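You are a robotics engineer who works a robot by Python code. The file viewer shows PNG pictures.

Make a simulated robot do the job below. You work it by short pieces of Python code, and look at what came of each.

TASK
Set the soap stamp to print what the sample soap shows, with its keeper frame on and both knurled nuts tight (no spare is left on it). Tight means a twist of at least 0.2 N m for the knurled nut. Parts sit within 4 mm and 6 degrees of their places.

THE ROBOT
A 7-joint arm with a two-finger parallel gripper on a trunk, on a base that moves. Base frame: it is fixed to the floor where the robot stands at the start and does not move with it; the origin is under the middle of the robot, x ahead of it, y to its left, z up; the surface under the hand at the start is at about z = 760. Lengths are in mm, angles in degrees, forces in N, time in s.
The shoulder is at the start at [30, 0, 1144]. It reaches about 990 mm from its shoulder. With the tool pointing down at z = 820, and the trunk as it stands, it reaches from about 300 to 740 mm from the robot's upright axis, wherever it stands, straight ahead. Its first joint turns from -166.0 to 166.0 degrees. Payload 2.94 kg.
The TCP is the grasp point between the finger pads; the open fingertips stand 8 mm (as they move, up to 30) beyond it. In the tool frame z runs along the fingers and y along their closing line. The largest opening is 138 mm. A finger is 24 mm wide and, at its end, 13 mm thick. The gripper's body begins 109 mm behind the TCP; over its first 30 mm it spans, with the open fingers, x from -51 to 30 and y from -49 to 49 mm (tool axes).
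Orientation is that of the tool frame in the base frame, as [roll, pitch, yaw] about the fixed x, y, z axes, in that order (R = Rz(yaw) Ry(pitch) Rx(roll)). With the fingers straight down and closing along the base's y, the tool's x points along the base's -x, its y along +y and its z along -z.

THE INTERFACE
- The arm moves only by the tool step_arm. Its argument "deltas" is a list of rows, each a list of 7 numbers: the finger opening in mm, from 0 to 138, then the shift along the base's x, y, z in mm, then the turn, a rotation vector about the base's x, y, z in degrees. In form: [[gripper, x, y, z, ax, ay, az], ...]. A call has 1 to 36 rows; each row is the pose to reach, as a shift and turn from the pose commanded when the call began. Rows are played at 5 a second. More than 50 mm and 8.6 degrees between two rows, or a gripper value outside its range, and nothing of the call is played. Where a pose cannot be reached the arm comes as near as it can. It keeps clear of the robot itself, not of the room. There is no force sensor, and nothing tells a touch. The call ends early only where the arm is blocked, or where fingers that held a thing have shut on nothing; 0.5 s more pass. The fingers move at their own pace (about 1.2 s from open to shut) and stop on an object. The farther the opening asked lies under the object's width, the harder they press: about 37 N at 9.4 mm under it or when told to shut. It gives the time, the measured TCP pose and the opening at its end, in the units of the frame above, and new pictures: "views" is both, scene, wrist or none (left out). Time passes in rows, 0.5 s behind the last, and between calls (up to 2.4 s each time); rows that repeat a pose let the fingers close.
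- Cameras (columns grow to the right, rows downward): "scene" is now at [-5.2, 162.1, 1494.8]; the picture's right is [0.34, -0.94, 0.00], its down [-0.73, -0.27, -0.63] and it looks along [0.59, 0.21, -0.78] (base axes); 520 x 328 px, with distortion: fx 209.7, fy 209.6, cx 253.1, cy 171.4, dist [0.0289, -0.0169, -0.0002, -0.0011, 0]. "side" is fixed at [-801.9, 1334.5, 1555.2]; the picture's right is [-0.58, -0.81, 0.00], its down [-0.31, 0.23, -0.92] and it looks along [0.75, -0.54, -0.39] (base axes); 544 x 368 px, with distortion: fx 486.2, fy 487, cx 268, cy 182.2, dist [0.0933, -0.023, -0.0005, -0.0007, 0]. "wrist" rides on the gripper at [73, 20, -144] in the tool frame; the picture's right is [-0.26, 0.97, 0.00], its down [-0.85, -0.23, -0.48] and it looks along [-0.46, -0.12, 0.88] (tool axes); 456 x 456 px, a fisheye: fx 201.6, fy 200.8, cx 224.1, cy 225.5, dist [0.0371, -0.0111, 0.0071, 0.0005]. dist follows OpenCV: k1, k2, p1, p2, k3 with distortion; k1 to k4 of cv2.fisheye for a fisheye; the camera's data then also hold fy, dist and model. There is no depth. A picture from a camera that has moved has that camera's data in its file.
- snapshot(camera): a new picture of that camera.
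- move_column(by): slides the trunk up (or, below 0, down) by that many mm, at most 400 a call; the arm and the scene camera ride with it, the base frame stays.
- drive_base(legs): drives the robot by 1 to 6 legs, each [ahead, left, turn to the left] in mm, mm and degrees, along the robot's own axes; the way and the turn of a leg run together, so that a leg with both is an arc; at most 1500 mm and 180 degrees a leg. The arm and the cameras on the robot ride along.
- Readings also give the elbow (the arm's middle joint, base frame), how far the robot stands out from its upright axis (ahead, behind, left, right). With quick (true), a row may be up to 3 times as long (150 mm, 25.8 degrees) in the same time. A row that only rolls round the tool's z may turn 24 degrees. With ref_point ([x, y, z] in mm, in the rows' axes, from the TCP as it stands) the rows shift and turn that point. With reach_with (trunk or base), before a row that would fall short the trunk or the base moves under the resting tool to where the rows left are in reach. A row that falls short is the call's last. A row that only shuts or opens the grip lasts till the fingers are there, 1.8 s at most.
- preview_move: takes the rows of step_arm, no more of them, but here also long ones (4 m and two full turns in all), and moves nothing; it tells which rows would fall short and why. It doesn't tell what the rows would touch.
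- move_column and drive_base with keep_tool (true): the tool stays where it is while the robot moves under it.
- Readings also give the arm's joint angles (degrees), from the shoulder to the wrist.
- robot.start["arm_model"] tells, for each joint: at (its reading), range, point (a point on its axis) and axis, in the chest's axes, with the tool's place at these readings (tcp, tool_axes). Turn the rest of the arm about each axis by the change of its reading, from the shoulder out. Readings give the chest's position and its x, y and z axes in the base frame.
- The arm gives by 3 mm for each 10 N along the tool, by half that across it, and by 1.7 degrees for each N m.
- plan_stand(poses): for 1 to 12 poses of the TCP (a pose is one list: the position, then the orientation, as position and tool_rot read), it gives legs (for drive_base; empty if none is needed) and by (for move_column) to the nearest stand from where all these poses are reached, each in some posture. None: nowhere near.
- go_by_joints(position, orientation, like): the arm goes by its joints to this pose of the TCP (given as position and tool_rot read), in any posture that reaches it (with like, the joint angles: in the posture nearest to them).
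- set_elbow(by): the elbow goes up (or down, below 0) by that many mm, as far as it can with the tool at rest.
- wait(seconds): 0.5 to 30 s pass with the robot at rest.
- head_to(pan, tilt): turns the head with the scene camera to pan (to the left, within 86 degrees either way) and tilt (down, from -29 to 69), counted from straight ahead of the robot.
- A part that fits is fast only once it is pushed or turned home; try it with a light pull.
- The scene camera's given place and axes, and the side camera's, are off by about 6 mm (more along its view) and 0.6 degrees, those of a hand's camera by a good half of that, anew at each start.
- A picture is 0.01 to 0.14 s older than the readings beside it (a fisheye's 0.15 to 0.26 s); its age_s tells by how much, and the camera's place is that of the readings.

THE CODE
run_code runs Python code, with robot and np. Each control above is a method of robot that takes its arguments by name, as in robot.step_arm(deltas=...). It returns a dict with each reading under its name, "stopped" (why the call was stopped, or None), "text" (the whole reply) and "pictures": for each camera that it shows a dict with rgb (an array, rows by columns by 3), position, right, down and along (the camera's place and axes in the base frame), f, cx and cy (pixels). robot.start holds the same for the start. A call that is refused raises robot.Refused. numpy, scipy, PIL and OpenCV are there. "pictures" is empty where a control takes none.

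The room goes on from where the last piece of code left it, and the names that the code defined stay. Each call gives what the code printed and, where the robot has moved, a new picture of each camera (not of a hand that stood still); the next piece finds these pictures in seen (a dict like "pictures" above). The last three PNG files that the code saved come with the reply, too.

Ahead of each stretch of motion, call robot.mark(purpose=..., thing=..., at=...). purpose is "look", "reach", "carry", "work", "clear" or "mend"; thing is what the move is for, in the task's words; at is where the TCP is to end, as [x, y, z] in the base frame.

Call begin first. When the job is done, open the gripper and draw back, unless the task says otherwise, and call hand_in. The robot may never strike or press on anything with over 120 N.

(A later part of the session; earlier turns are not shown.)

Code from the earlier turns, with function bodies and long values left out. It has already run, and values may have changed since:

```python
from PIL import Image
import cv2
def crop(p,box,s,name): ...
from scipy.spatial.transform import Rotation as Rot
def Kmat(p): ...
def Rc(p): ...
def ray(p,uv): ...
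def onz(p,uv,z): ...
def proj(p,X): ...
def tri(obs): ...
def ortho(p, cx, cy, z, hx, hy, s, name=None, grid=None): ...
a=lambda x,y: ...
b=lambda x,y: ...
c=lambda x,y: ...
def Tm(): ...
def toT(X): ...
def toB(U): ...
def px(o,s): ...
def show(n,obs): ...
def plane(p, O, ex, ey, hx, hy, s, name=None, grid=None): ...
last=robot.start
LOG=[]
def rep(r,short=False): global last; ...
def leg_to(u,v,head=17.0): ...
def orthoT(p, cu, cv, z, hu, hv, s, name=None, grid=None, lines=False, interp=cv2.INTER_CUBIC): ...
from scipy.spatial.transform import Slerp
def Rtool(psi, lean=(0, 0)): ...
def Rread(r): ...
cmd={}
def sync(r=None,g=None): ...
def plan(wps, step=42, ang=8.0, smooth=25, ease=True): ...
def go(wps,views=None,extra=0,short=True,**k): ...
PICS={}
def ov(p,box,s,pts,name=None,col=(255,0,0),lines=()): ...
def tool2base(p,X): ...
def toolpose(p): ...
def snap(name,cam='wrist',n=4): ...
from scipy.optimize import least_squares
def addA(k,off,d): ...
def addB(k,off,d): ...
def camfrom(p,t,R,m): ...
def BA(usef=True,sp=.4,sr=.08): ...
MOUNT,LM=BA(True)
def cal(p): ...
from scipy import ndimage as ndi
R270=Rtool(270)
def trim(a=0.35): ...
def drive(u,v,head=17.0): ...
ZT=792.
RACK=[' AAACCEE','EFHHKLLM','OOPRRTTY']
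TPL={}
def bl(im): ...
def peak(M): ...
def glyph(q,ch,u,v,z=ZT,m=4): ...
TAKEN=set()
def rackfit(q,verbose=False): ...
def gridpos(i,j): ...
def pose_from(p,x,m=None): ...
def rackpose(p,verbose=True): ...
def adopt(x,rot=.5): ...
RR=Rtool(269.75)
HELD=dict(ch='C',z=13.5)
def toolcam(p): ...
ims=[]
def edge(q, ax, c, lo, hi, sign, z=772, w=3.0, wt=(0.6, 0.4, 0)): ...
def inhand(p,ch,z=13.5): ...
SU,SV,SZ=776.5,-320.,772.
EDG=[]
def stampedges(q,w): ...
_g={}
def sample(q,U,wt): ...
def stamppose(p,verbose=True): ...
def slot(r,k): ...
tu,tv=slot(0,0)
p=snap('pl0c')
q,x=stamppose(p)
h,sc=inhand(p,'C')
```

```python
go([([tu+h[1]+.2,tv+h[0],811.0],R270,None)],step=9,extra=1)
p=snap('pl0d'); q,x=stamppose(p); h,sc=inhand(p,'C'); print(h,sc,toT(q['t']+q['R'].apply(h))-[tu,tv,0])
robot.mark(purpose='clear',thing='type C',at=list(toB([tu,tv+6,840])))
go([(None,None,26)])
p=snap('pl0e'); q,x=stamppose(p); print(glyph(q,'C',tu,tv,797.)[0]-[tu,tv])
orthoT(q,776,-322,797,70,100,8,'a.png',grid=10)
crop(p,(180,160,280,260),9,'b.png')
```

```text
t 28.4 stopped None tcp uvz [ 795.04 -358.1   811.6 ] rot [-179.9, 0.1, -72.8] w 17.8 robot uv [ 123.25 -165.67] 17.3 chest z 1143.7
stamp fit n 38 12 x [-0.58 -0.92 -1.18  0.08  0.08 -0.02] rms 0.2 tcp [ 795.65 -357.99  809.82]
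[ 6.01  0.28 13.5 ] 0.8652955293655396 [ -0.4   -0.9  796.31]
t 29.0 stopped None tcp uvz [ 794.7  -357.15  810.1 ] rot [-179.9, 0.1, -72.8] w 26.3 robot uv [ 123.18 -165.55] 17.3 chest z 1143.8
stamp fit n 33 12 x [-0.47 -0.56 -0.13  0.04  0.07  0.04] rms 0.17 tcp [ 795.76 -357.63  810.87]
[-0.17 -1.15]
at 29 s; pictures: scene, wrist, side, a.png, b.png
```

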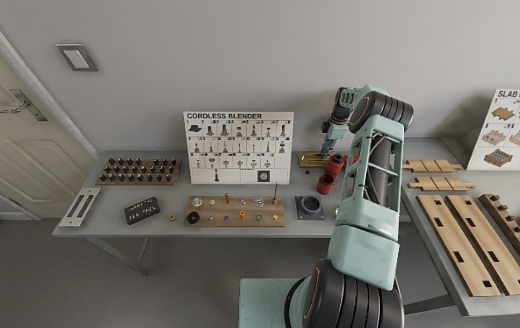

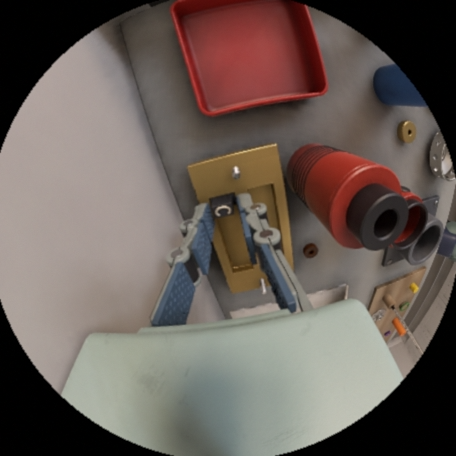

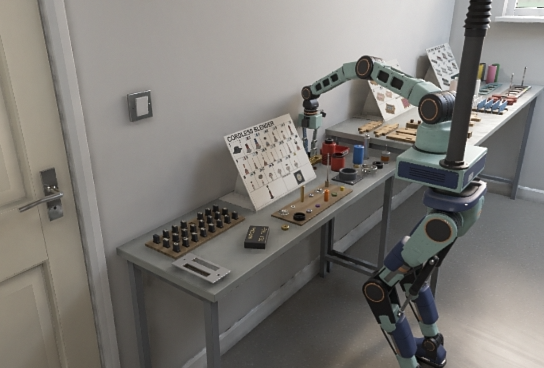

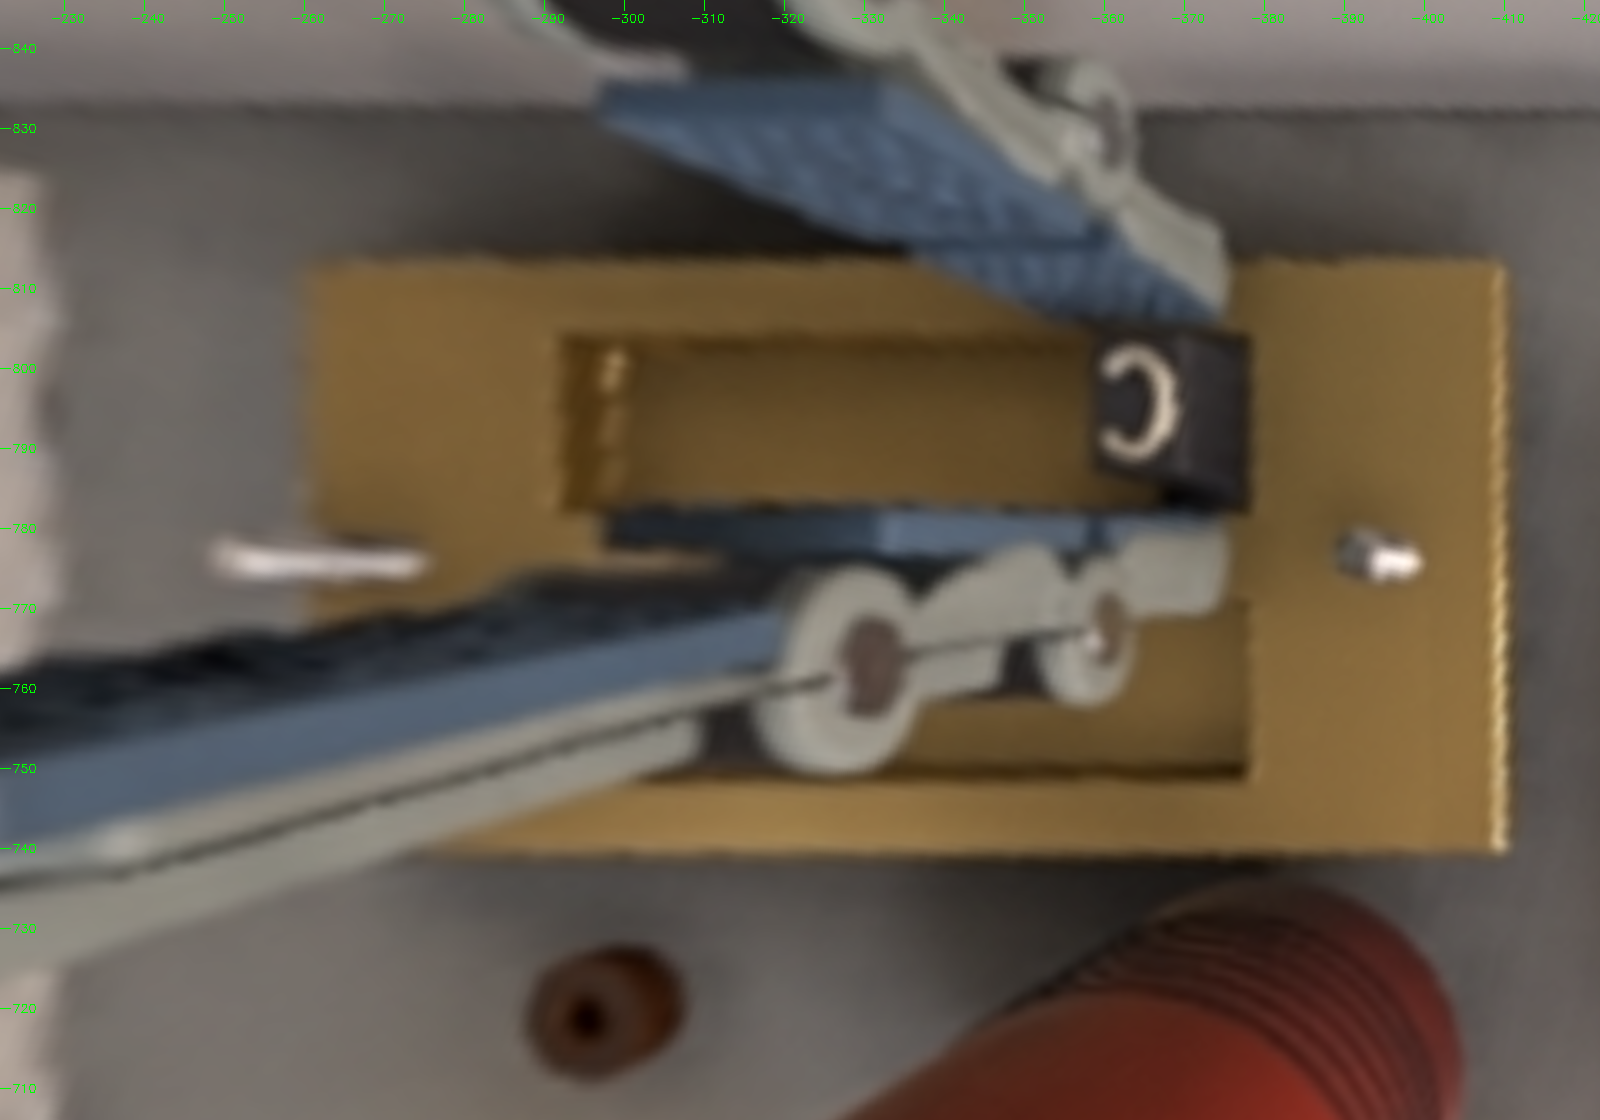

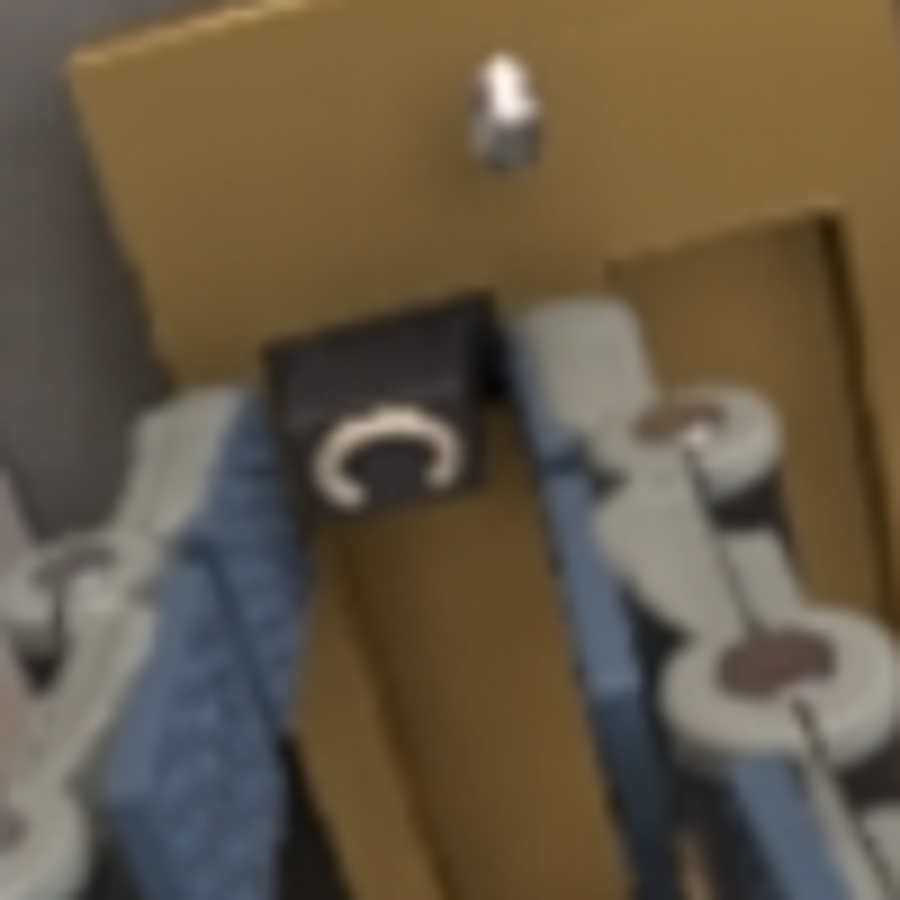

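```python
def plan(wps,step=42,ang=8.0,smooth=25,tail=(.4,),head=(.55,)):
    ps=[cmd['p']];Rs=[cmd['R']];gs=[cmd['g']]
    for p,R,g in wps:
        ps.append(toB(p) if p is not None else ps[-1]);Rs.append(R if R is not None else Rs[-1]);gs.append(g if g is not None else gs[-1])
    ps=np.array(ps)
    cost=[max(np.linalg.norm(ps[i+1]-ps[i])/step,np.degrees((Rs[i+1]*Rs[i].inv()).magnitude())/ang,1e-3) for i in range(len(ps)-1)]
    s=np.r_[0,np.cumsum(cost)];T=s[-1]
    if T<.01: wts=np.ones(1)
    else: wts=np.r_[head,np.ones(max(0,int(np.ceil(T-sum(head)-sum(tail))))),tail]
    t=np.cumsum(wts)/wts.sum()*T; t[-1]=T
    sl=Slerp(s,Rot.concatenate(Rs))
    f=lambda q:np.stack([np.interp(q,s,ps[:,k]) for k in range(3)],-1)
    rows=[]
    for q in t:
        h=min(smooth/step,q,T-q)
        p=f(np.linspace(q-h,q+h,9)).mean(0)
        i=min(np.searchsorted(s,q-1e-9),len(s)-1)
        rv=np.degrees((sl([min(q,T)])[0]*cmd['R'].inv()).as_rotvec())
        rows.append([float(gs[max(i,1)])]+[float(x) for x in p-cmd['p']]+[float(x) for x in rv])
    return rows,ps[-1],Rs[-1],gs[-1]
SOFT=(.65,.3,.08)
OFF=7.5
def name(ch): return 'blank spacer type' if ch==' ' else 'type '+ch
def check(r):
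    if r['stopped']: raise RuntimeError('stopped: '+str(r['stopped']))
def to_rack(i,j):
    u,v=gridpos(i,j); v+=OFF; ch=RACK[i][j]
    robot.mark(purpose='reach',thing=name(ch),at=list(toB([u,v,806])))
    cu,cv,cz=toT(cmd['p'])
    check(go([([cu,cv,870],None,None),([750,-265,930],None,None),([680,-200,950],R270,None)],head=(.4,.7))); trim()
    check(drive(118,v-265))
    cu,cv,cz=toT(cmd['p']); w=[]
    if cv<255: w.append(([680,265,950],RR,None))
    w+=[([min(u,705),float(np.clip((v+max(cv,265))/2+20,349,v)),910],RR,None),([u,v,862],RR,None),([u,v,829],RR,None)]
    check(go(w,tail=SOFT)); trim()
    p=snap('hov%d%d'%(i,j)); q,x=rackpose(p); adopt(x); return q
def pick(i,j,q):
    ch=RACK[i][j]; u,v=gridpos(i,j)
    if ch in TPL:
        g,sc=glyph(q,ch,u,v); print('target',ch,g-[u,v],round(sc,2))
        assert sc>.7 and np.abs(g-[u,v]).max()<1.5
    check(go([([u+.3,v+OFF,806.3],RR,None)],step=14,head=(.8,),tail=(.6,.15)))
    check(go([(None,None,13)]))
    TAKEN.add((i,j))
    p=snap('grip%d%d'%(i,j)); q,x=rackpose(p); hz=toT(q['t'])[2]-ZT
    if ch in TPL: h,sc=inhand(p,ch,hz)
    else: h,sc=q['R'].inv().apply(toB([u,v,ZT])-q['t']),1.; h[1]=.28
    HELD.update(ch=ch,z=hz,h=h); print('held',ch,h,round(sc,2),'w',last['width'])
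    assert 16<last['width']<19
def to_stamp(r,k,gap=2.5):
    tu,tv=slot(r,k); h=HELD['h']; ch=HELD['ch']
    robot.mark(purpose='carry',thing=name(ch),at=list(toB([tu,tv+h[0],797+h[2]])))
    u,v,z=toT(cmd['p']); D_=toT([*last['robot x, y, heading'][:2],0])[1]-(tv+(225 if r==0 else 280))
    vv=max(265,D_-200)
    check(go([([u,v,862],None,None),([min(u,705),float(np.clip((v+vv)/2+20,349,v)),912],None,None),([680,vv,950],R270,None)],head=(.25,.6))); trim()
    check(drive(120,tv+(225 if r==0 else 280)))
    cu,cv,cz=toT(cmd['p']); w=[]
    if cv>-190: w.append(([680,-200,950],R270,None))
    w+=[([750,-265,935],R270,None),([tu-1 if r==0 else tu+3,tv+h[0]+gap,885],R270,None),([tu,tv+h[0]+gap,847],R270,None)]
    check(go(w,tail=SOFT)); trim()
    p=snap('sh%d%d'%(r,k)); q,x=stamppose(p); adopt(x)
    if ch in TPL:
        h2,sc=inhand(p,ch,HELD['z']); print('in hand',h2,round(sc,2)); HELD['h']=h2
    return q
ZS=797.
PLACED={(0,0):'C'}
def survey(q,rows=(0,1)):
    out={}
    for (r,k),ch in sorted(PLACED.items()):
        if ch in TPL and r in rows:
            g,sc=glyph(q,ch,*slot(r,k),ZS,m=3)
            if sc>.7: out[(r,k)]=g
            print('  ',r,k,ch,g-slot(r,k),round(sc,2))
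    return out
TAKEN.add((0,4))
q=to_rack(1,3); pick(1,3,q); q=to_stamp(0,1); survey(q)
orthoT(q,776,-322,ZS,70,100,8,'a.png',grid=10)
plane(toolcam(PICS['pl0e']),[12,0,-30],[0,1,0],[0,0,1],60,75,6,'b.png',grid=10)
```

```text
t 31.2 stopped None tcp uvz [ 678.97 -199.74  949.6 ] rot [-179.8, 0.1, -72.8] w 26.3 robot uv [ 123.18 -165.55] 17.3 chest z 1143.8
t 35.2 stopped None tcp uvz [674.27 207.64 949.9 ] rot [-179.9, 0.2, -73.3] w 26.3 robot uv [118.59 247.65] 16.8 chest z 1144.0
t 37.8 stopped None tcp uvz [707.21 507.93 830.1 ] rot [-179.9, 0.2, -73.3] w 26.3 robot uv [118.6  247.33] 16.8 chest z 1144.1
rack fit n 15 x [ 0.62 -1.65 -0.42 -0.06  0.   -0.03] rms px 0.09
target H [ 0.05 -0.01] 0.96
t 38.8 stopped None tcp uvz [707.33 511.76 806.6 ] rot [-179.9, 0.2, -73.3] w 26.3 robot uv [118.6  247.33] 16.8 chest z 1144.1
t 39.6 stopped None tcp uvz [707.4  511.63 806.5 ] rot [-179.9, 0.2, -73.3] w 17.9 robot uv [118.6  247.33] 16.8 chest z 1144.0
rack fit n 16 x [-0.25  1.21 -2.48  0.08 -0.02 -0.09] rms px 0.11
held H [ 8.74 -0.01 11.82] 0.89 w 17.9
t 42.0 stopped None tcp uvz [675.12 264.47 950.8 ] rot [180.0, 0.0, -72.7] w 17.9 robot uv [118.5  247.36] 16.8 chest z 1144.0
t 45.8 stopped None tcp uvz [ 676.83 -101.73  950.1 ] rot [179.9, -0.1, -72.8] w 17.9 robot uv [ 118.45 -119.45] 16.9 chest z 1143.5
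t 48.3 stopped None tcp uvz [ 794.   -340.63  846.2 ] rot [179.9, -0.1, -72.8] w 17.9 robot uv [ 118.42 -119.55] 16.9 chest z 1143.5
stamp fit n 37 10 x [-0.31 -0.83  2.65 -0.12  0.02 -0.13] rms 0.19 tcp [ 794.83 -340.78  849.37]
in hand [ 8.78  0.04 11.82] 0.89
   0 0 C [-0.29 -0.47] 0.96
at 48 s; pictures: scene, wrist, side, a.png, b.png
```

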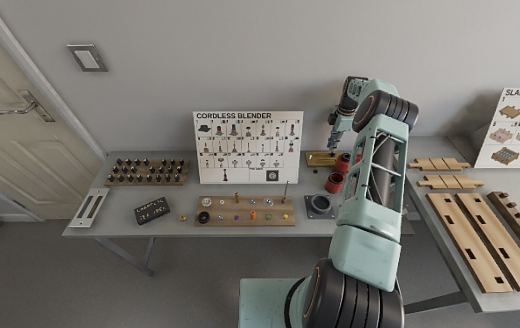

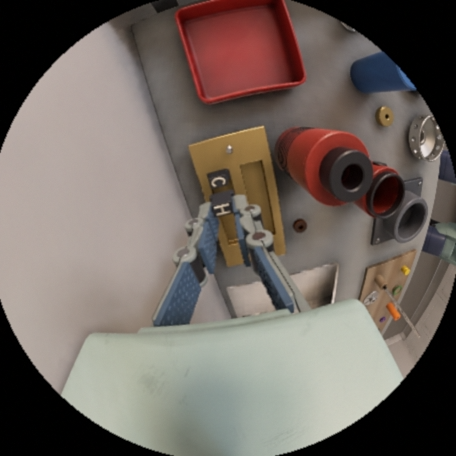

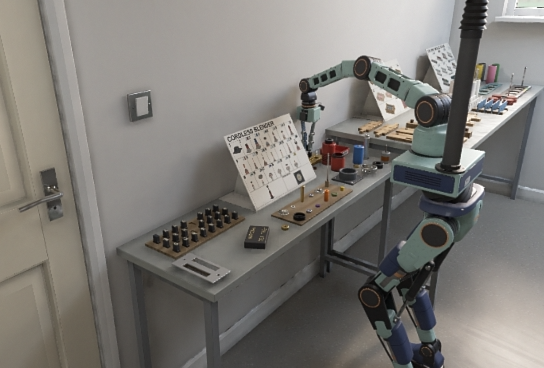

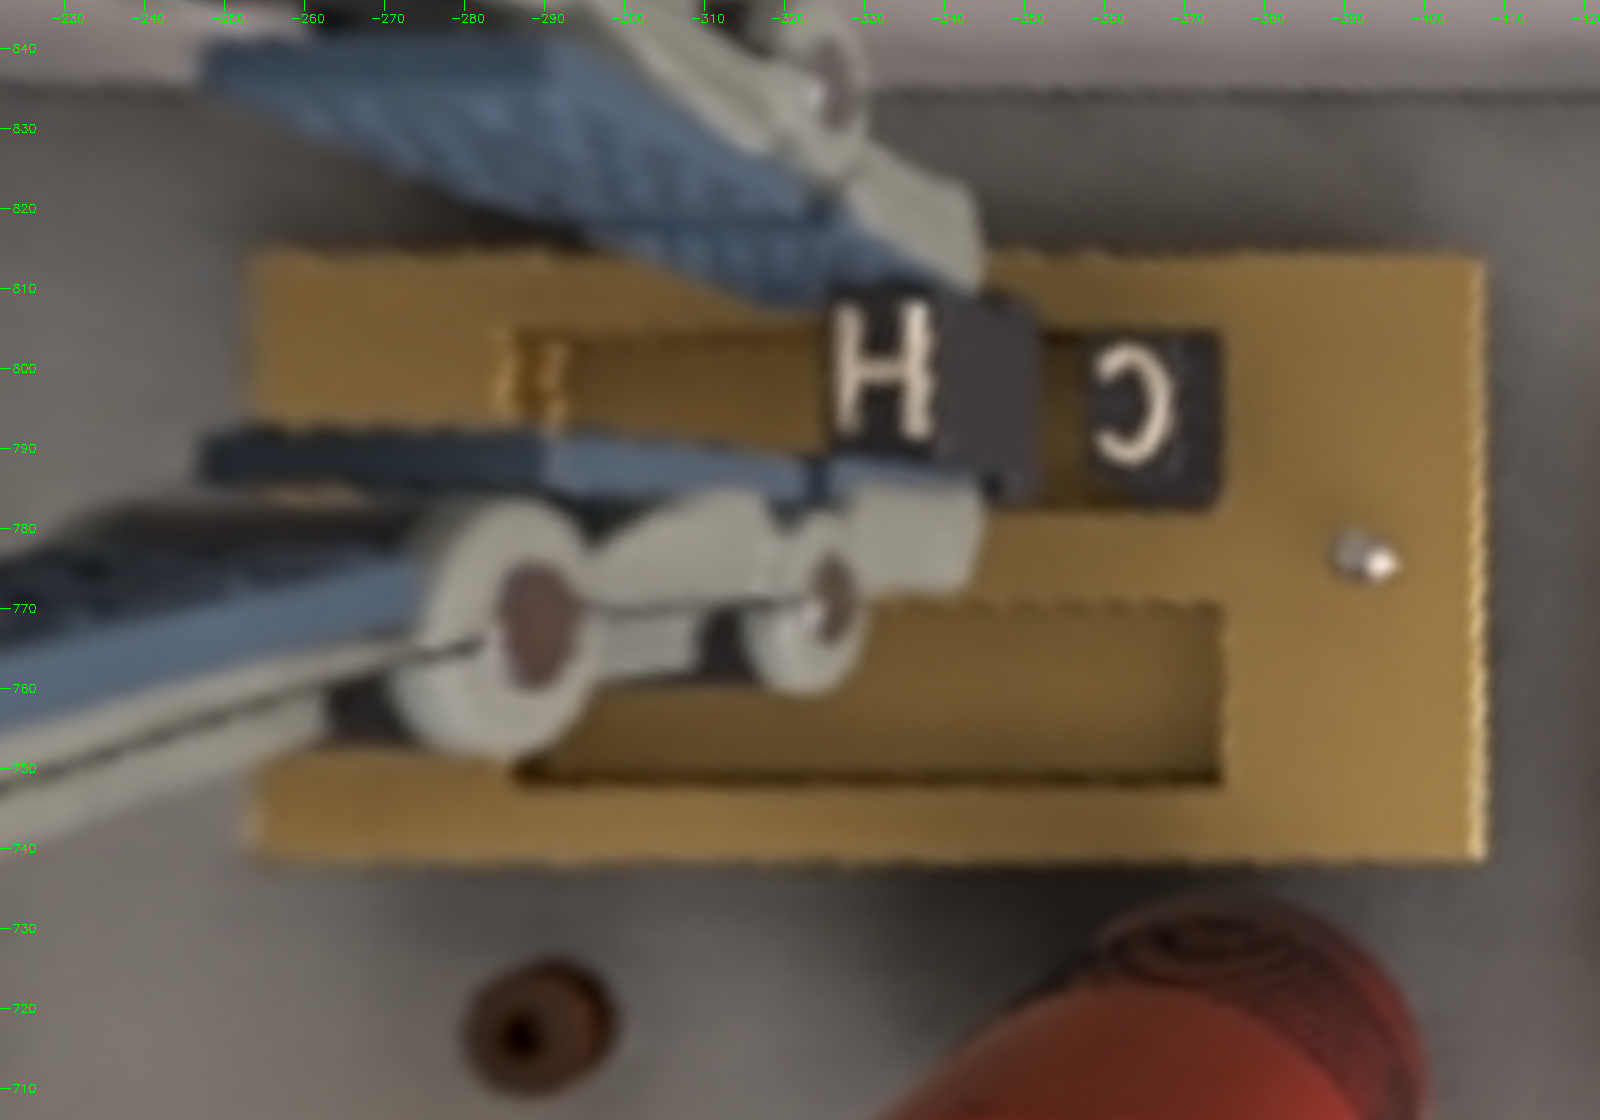

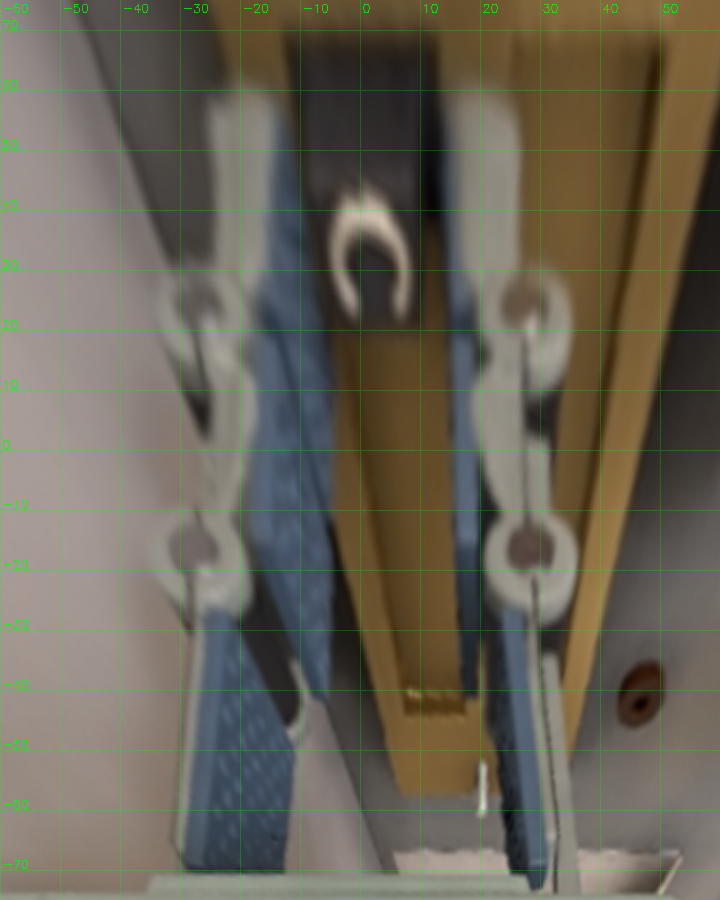

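```python
def gray(im): return im.astype(np.float32)@np.array([.4,.45,.15],np.float32)
qq,_=stamppose(PICS['pl0'])
LMS={'nut2':[563.5,-398,769,9],'grom':[706.5,-266,765,7],'plate':[575,-200,765,12],'boardc':[577,-142,764,10]}
LT={k:gray(orthoT(qq,v[0],v[1],v[2],v[3],v[3],4)) for k,v in LMS.items()}
def lmk(q,k,m=5):
    u,v,z,s_=LMS[k]; x,y,sc=peak(cv2.matchTemplate(gray(orthoT(q,u,v,z,s_+m,s_+m,4)),LT[k],cv2.TM_CCOEFF_NORMED))
    return np.array([u+m-y/4,v+m-x/4,z]),sc
for k in ('st0','via0','pl0','pl0b','pl0c','pl0d','pl0e','sh01'):
    q,x=stamppose(PICS[k]); print('   ',k,'read z',PICS[k]['tcp'][2],[(n,(lmk(q,n)[0]-LMS[n][:3])[:2],round(lmk(q,n)[1],2)) for n in LMS])
orthoT(qq,660,-320,768,200,220,3,'a.png',grid=20)
```

```text
stamp fit n 37 13 x [-0.03 -0.1  -0.24  0.01  0.03 -0.14] rms 0.14 tcp [ 794.66 -357.05  835.11]
stamp fit n 60 14 x [-0.41 -0.21  1.62 -0.09 -0.04 -0.29] rms 0.23 tcp [ 771.59 -315.21  901.62]
    st0 read z 900.7 [('nut2', array([-0.79,  0.51]), 0.98), ('grom', array([-0.68,  0.81]), 0.98), ('plate', array([-1.13,  0.21]), 0.94), ('boardc', array([-0.92,  2.13]), 0.9)]
stamp fit n 52 17 x [ 0.36  0.58  3.67  0.01 -0.23 -0.46] rms 0.26 tcp [ 680.36 -199.42  953.67]
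    via0 read z 950.2 [('nut2', array([-3.14,  1.84]), 0.92), ('grom', array([-1.41,  2.71]), 0.97), ('plate', array([-5.,  5.]), 0.56), ('boardc', array([-4.59,  5.  ]), 0.68)]
stamp fit n 37 13 x [-0.03 -0.1  -0.24  0.01  0.03 -0.14] rms 0.14 tcp [ 794.66 -357.05  835.11]
    pl0 read z 836.0 [('nut2', array([-0.,  0.]), 1.0), ('grom', array([-0.,  0.]), 1.0), ('plate', array([0., 0.]), 1.0), ('boardc', array([-0.,  0.]), 1.0)]
stamp fit n 36 11 x [-0.28 -0.07  1.08 -0.04  0.06 -0.02] rms 0.19 tcp [ 795.77 -355.1   811.08]
    pl0b read z 811.0 [('nut2', array([-0.04, -0.28]), 0.99), ('grom', array([-0.07, -0.54]), 0.99), ('plate', array([ 0.66, -0.72]), 0.98), ('boardc', array([ 0.04, -0.54]), 0.98)]
stamp fit n 38 12 x [-0.41  1.64  3.12  0.22  0.02  0.02] rms 0.2 tcp [ 795.64 -355.4   809.62]
    pl0c read z 811.0 [('nut2', array([ 0.43, -0.51]), 0.99), ('grom', array([-0.18, -0.34]), 0.98), ('plate', array([ 0.5 , -1.53]), 0.86), ('boardc', array([-1.  ,  0.54]), 0.95)]
stamp fit n 38 12 x [-0.58 -0.92 -1.18  0.08  0.08 -0.02] rms 0.2 tcp [ 795.65 -357.99  809.82]
    pl0d read z 811.6 [('nut2', array([ 0.13, -0.34]), 0.98), ('grom', array([-0.09, -0.14]), 0.95), ('plate', array([ 0.84, -1.23]), 0.9), ('boardc', array([-0.69,  0.37]), 0.94)]
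stamp fit n 33 12 x [-0.47 -0.56 -0.13  0.04  0.07  0.04] rms 0.17 tcp [ 795.76 -357.63  810.87]
    pl0e read z 810.1 [('nut2', array([-0.17, -0.46]), 0.99), ('grom', array([-0.12, -0.44]), 0.97), ('plate', array([-0.07, -0.19]), 0.99), ('boardc', array([-0.87,  0.  ]), 0.95)]
stamp fit n 37 10 x [-0.31 -0.83  2.65 -0.12  0.02 -0.13] rms 0.19 tcp [ 794.83 -340.78  849.37]
    sh01 read z 846.2 [('nut2', array([0.42, 0.2 ]), 0.99), ('grom', array([-0.13,  0.74]), 0.99), ('plate', array([ 0.3 , -0.73]), 0.94), ('boardc', array([-0.61,  1.55]), 0.94)]
at 48 s; pictures: a.png
```

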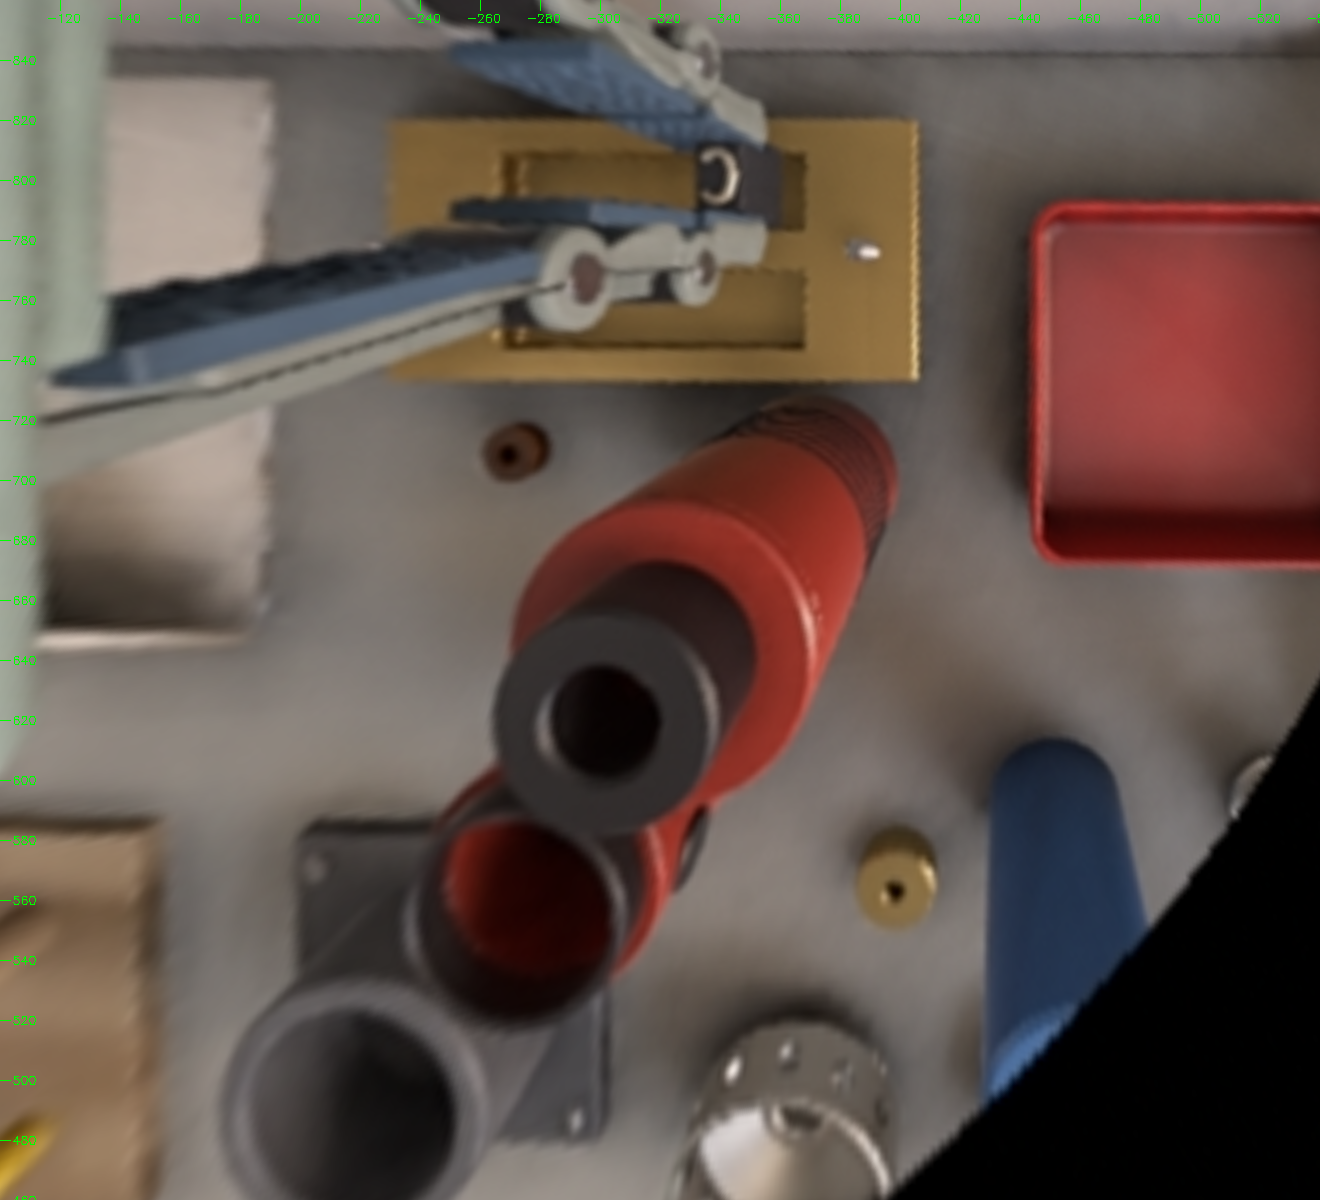

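```python
USELM=['nut2']
def stamppose(p,verbose=True,sz=2.):
    x=np.zeros(6)
    for w_ in (6,2.5,1.5):
        q=pose_from(p,x)
        E=stampedges(q,w_); ax=np.array([e[0] for e in E]);c_=np.array([e[1] for e in E]);uv=np.array([e[2] for e in E]); sg=np.array([.4 if e[3]=='r' else .25 for e in E])
        L=[]
        for n in USELM:
            X,sc=lmk(q,n,7)
            if sc>.9: L.append((np.array(LMS[n][:3],float),proj(q,toB(X))[0]))
        def f(x):
            q=pose_from(p,x)
            return np.r_[(toT(onz(q,uv,SZ))[np.arange(len(E)),ax]-c_)/sg,np.ravel([(toT(onz(q,u_,X[2]))[0]-X)[:2]/.3 for X,u_ in L]),x[:2]/3,x[2]/sz,x[3:5]/.15,x[5]/.5]
        x=least_squares(f,x,loss='soft_l1').x
    q=pose_from(p,x)
    if verbose: print('stamp fit n',(ax==0).sum(),(ax==1).sum(),len(L),'x',x,'rms',round(float(np.sqrt(np.mean((f(x)[:len(E)]*sg)**2))),2),'tcp',toT(q['t']))
    return q,x
ZS=796.7
def insert(r,k,dv=2.5):
    tu,tv=slot(r,k); h=HELD['h']; z=ZS+h[2]
    check(go([([tu+h[1],tv+h[0]+dv,z+31],R270,None),([tu+h[1],tv+h[0]+dv,z+2.3],None,None)],step=13,smooth=3,head=(.7,),tail=(.6,.3,.08)))
    p=snap('in%d%d'%(r,k)); q,x=stamppose(p)
    if HELD['ch'] in TPL:
        h2,sc=inhand(p,HELD['ch'],h[2]); print('in hand',h2,round(sc,2)); assert np.abs(h2-h).max()<.5
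    e=toT(q['t']+q['R'].apply(h))-[tu,tv,ZS]; print('type off place',e)
    assert e[2]<4.3
    adopt(x); return q
def seat(r,k,dv=0.,op=25):
    tu,tv=slot(r,k); h=HELD['h']; z=ZS+h[2]
    d=toB([tu+h[1],tv+h[0]+dv,z+1.5])-cmd['p']; n=int(np.ceil(abs(toT(d)[1])/5))
    rows=[[13.,*map(float,d*(i+1)/n),0,0,0] for i in range(n)]+[[13.,*map(float,d+[0,0,-1.0]),0,0,0],[13.,*map(float,d+[0,0,-1.9]),0,0,0]]
    check(rep(robot.step_arm(deltas=rows),True)); cmd['p']=cmd['p']+rows[-1][1:4]
    robot.mark(purpose='clear',thing=name(HELD['ch']),at=list(cmd['p']+[0,0,60]))
    check(go([(None,None,op)]))
    PLACED[(r,k)]=HELD['ch']
    p=snap('se%d%d'%(r,k)); q,x=stamppose(p); survey(q,(r,)); adopt(x*[1,1,0,1,1,1]); return q
insert(0,1); q=seat(0,1,-.3)
orthoT(q,776,-335,ZS,50,80,8,'a.png',grid=10)
```

```text
t 49.7 stopped None tcp uvz [ 796.88 -340.46  816.6 ] rot [-179.9, -0.6, -72.9] w 17.9 robot uv [ 118.42 -119.55] 16.9 chest z 1144.6
stamp fit n 40 11 1 x [ 1.41 -1.73  6.13 -0.17  0.16 -0.11] rms 0.2 tcp [ 797.2  -341.28  816.95]
in hand [ 8.7   0.25 11.82] 0.91
type off place [1.36 0.74 8.46]
Traceback (most recent call last):
  File "code25", line 38, in <module>
    insert(0,1); q=seat(0,1,-.3)
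    ~~~~~~^^^^^
  File "code25", line 27, in insert
    assert e[2]<4.3
           ^^^^^^^^
AssertionError
at 50 s; pictures: scene, wrist, side
```

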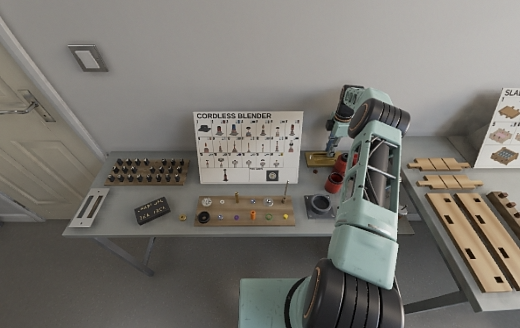

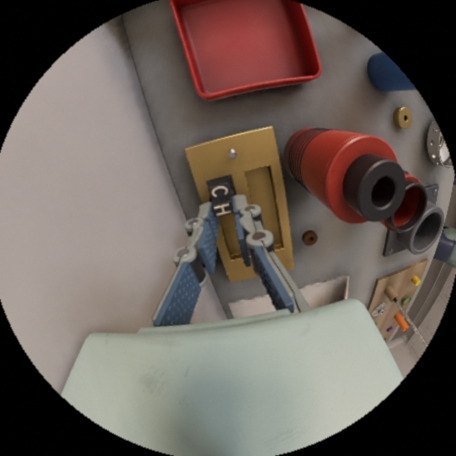

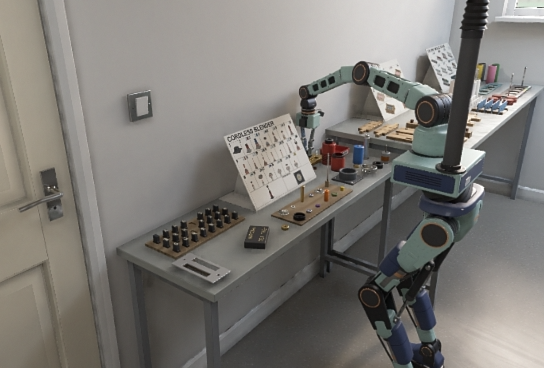

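```python
tu,tv=slot(0,1); h=HELD['h']
robot.mark(purpose='mend',thing='type H',at=list(toB([tu,tv+h[0],809])))
go([([tu+h[1]-.5,tv+h[0]+3,820.5],R270,None)],step=9,head=(.7,),tail=(.3,.08))
p=snap('in01b'); q,x=stamppose(p); h2,sc=inhand(p,'H',h[2]); print(h2,toT(q['t']+q['R'].apply(h2))-[tu,tv,ZS]); survey(q)
print(toT(cal(p)['t']))
orthoT(q,776,-335,772,50,80,8,'a.png',grid=10)
for L_ in LOG[-12:]: print(L_['time_s'],toT(L_['chest position']),np.round(L_['chest axes'][2],4).tolist(),L_['joint angles'])
```

```text
t 50.6 stopped None tcp uvz [ 796.43 -338.86  818.1 ] rot [-179.9, 0.1, -72.8] w 17.9 robot uv [ 118.52 -119.58] 16.9 chest z 1143.9
stamp fit n 40 11 1 x [ 2.08 -1.46 -3.02 -0.03  0.2  -0.16] rms 0.17 tcp [ 797.37 -340.51  817.48]
[ 8.68  0.33 11.82] [1.23 1.62 8.96]
   0 0 C [-0.21 -0.74] 0.96
[ 796.11 -339.39  818.77]
28.4 [ 123.4  -163.11 1143.7 ] [-0.0001, 0.0, 1.0] [22.7, 71.3, 13.4, 49.7, -14.4, 60.2, -101.0]
29.0 [ 123.4  -163.11 1143.8 ] [0.0, 0.0, 1.0] [22.7, 71.4, 13.4, 49.5, -14.4, 60.3, -101.0]
31.2 [ 123.5  -163.14 1143.8 ] [0.0001, -0.0001, 1.0] [16.1, 36.1, 16.2, 94.6, -12.1, 50.9, -85.1]
35.2 [ 119.35  246.37 1144.  ] [-0.0001, 0.0003, 1.0] [16.1, 36.1, 16.2, 94.6, -12.1, 51.0, -85.1]
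37.8 [ 119.3   245.86 1144.1 ] [0.0, 0.0, 1.0] [-16.9, 59.8, 14.6, 71.2, -16.2, 50.9, -55.3]
38.8 [ 119.3   245.86 1144.1 ] [0.0, 0.0, 1.0] [-17.4, 62.5, 14.2, 70.0, -16.6, 49.3, -54.9]
39.6 [ 119.39  245.83 1144.  ] [0.0, 0.0, 1.0] [-17.4, 62.5, 14.2, 70.0, -16.6, 49.3, -54.9]
42.0 [ 119.3   245.86 1144.  ] [0.0, -0.0001, 1.0] [10.4, 36.5, 17.4, 93.9, -13.2, 51.7, -78.5]
45.8 [ 118.99 -120.77 1143.5 ] [0.0, 0.0001, 1.0] [10.3, 36.6, 17.3, 93.9, -13.2, 51.8, -78.4]
48.3 [ 119.12 -121.02 1143.5 ] [0.0002, 0.0, 1.0] [23.8, 70.8, 14.4, 44.7, -15.1, 66.0, -103.1]
49.7 [ 117.98 -120.98 1144.6 ] [-0.0021, -0.0001, 1.0] [23.4, 74.2, 14.0, 42.8, -15.5, 64.2, -103.0]
50.6 [ 118.95 -120.55 1143.9 ] [-0.0001, 0.0, 1.0] [23.6, 73.5, 14.2, 43.9, -15.2, 63.8, -103.1]
at 51 s; pictures: scene, wrist, side, a.png
```

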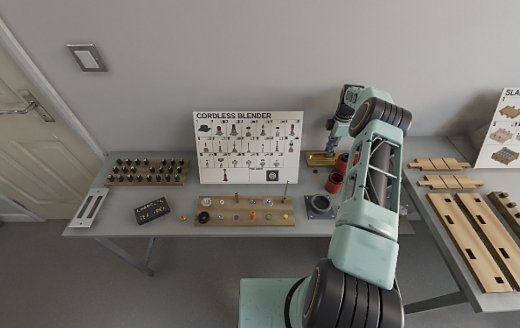

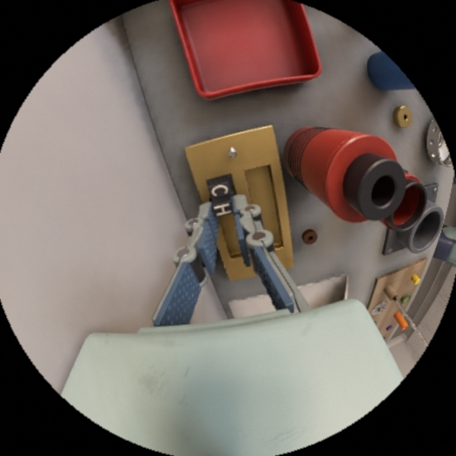

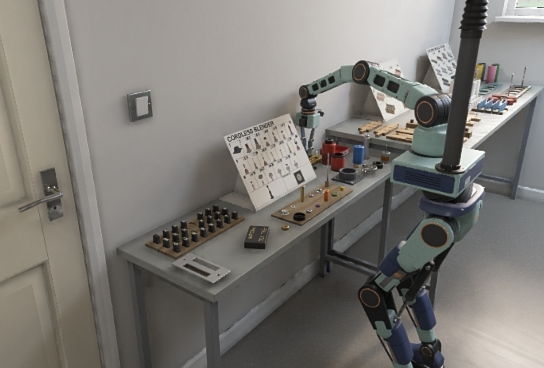

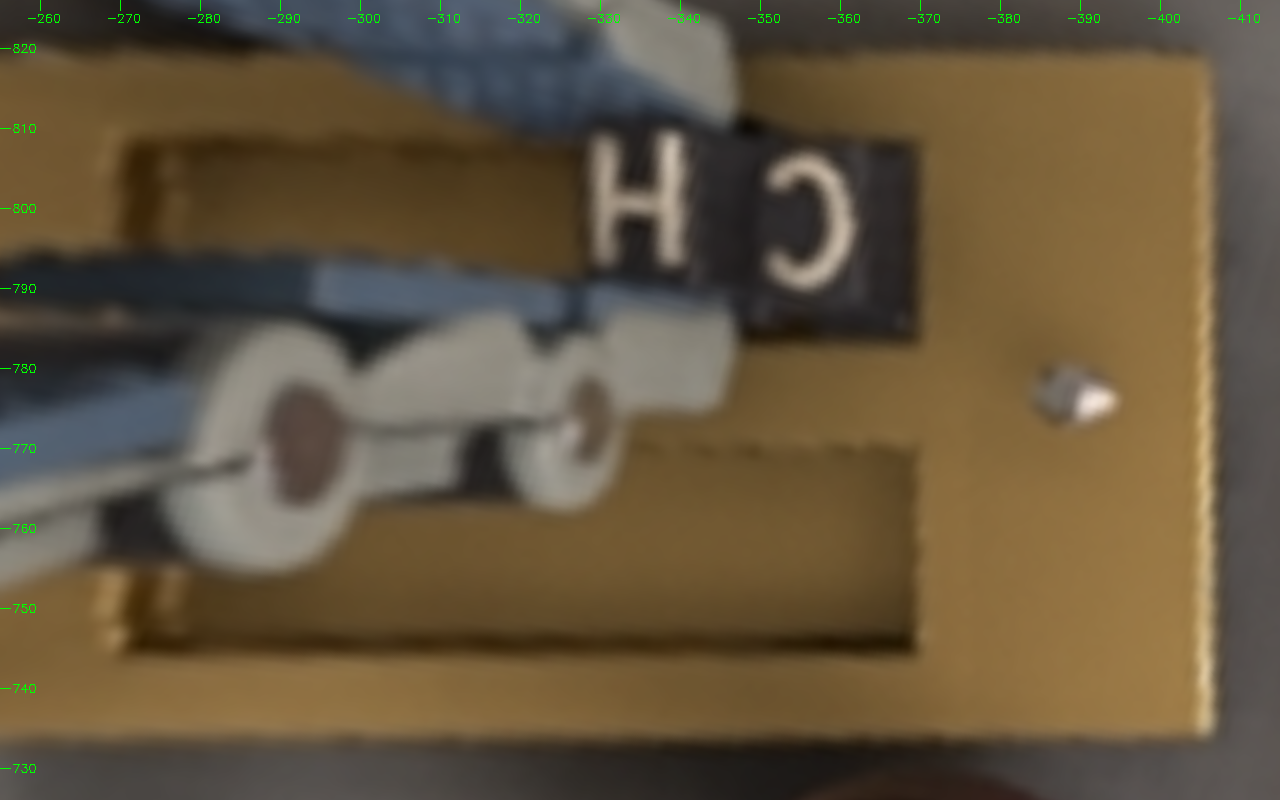

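```python
for i in range(2):
    rep(robot.wait(seconds=.5),True)
    p=snap('in01c'); q,x=stamppose(p); h2,sc=inhand(p,'H',h[2]); print(h2,toT(q['t']+q['R'].apply(h2))-[tu,tv,ZS],toT(cal(p)['t']))
```

```text
t 51.1 stopped None tcp uvz [ 796.38 -339.37  818.3 ] rot [-179.9, 0.0, -72.9] w 17.9 robot uv [ 118.52 -119.58] 16.9 chest z 1143.9
stamp fit n 38 11 1 x [ 1.53 -0.73 -2.03 -0.02  0.02 -0.16] rms 0.18 tcp [ 796.82 -339.78  818.47]
[ 8.69  0.33 11.82] [0.71 2.35 9.96] [ 795.99 -339.83  818.99]
t 51.6 stopped None tcp uvz [ 796.28 -339.34  818.2 ] rot [-179.9, 0.0, -72.9] w 17.9 robot uv [ 118.42 -119.55] 16.9 chest z 1143.9
stamp fit n 38 11 1 x [ 1.48 -0.61 -2.3  -0.07  0.06 -0.12] rms 0.18 tcp [ 796.78 -339.66  818.2 ]
[ 8.69  0.32 11.82] [0.67 2.46 9.69] [ 795.99 -339.86  818.88]
at 52 s; pictures: scene, wrist, side
```

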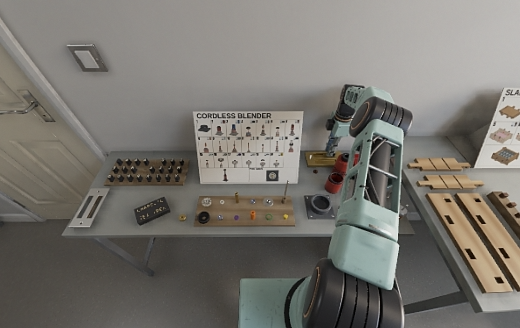

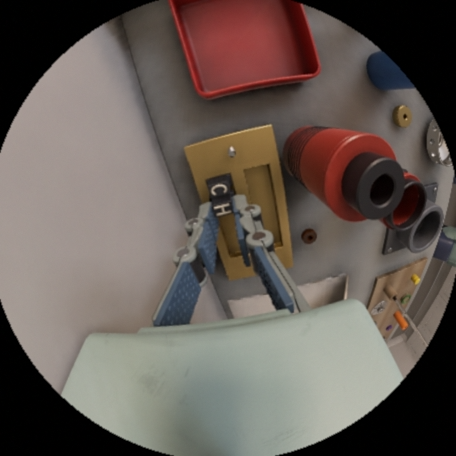

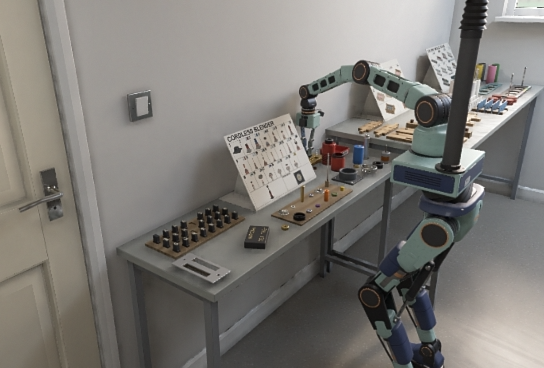

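```python
def rows_to(pts,g,R=None):
    R=R or cmd['R']; rv=np.degrees((R*cmd['R'].inv()).as_rotvec())
    rows=[[float(g),*map(float,toB(p_)-cmd['p']),*map(float,rv)] for p_ in pts]
    r=rep(robot.step_arm(deltas=rows),True); cmd.update(p=toB(pts[-1]),R=R,g=g); check(r); return r
def seat(r,k,dv=0.,op=25,vin=None):
    tu,tv=slot(r,k); h=HELD['h']; z=ZS+h[2]; u=tu+h[1]; v=tv+h[0]+dv
    cu,cv,cz=toT(cmd['p']); z0=last['position'][2]
    if vin is not None: cv=tv+h[0]+vin
    n=int(np.ceil(abs(cv-v)/4))
    pts=[[u,cv,max(cz-.7,z+9.6)],[u,cv,z+8.6],[u,cv,z+5.5],[u,cv,z+2.5]]+[[u,cv+(v-cv)*(1-(1-(i+1)/(n+1))**1.5),z+1.8] for i in range(n+1)]+[[u,v,z-.3]]
    rows_to(pts,13,R270)
    drop=z0-last['position'][2]; print('went down',round(drop,1),'of',round(cz-z,1))
    assert drop>cz-z-3.5
    robot.mark(purpose='clear',thing=name(HELD['ch']),at=list(cmd['p']+[0,0,60]))
    check(go([(None,None,op)]))
    PLACED[(r,k)]=HELD['ch']
    p=snap('se%d%d'%(r,k)); q,x=stamppose(p); survey(q,(r,)); return q
adopt(x); HELD['h']=h2
robot.mark(purpose='carry',thing='type H',at=list(toB([tu,tv+h[0],809])))
q=seat(0,1,-.3)
orthoT(q,776,-335,ZS,50,80,8,'a.png',grid=10)
```

```text
t 53.3 stopped None tcp uvz [ 795.68 -343.02  809.  ] rot [-179.9, 0.0, -72.9] w 17.9 robot uv [ 118.52 -119.58] 16.9 chest z 1144.0
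went down 9.2 of 9.7
t 53.8 stopped None tcp uvz [ 795.33 -343.13  806.7 ] rot [-179.9, 0.0, -72.9] w 25.4 robot uv [ 118.52 -119.58] 16.9 chest z 1143.9
stamp fit n 41 11 1 x [-0.16 -0.99 -0.64 -0.04  0.13 -0.14] rms 0.17 tcp [ 795.92 -343.42  807.58]
   0 0 C [-0.22 -1.15] 0.97
   0 1 H [ 0.34 -1.48] 0.96
at 54 s; pictures: scene, wrist, side, a.png
```

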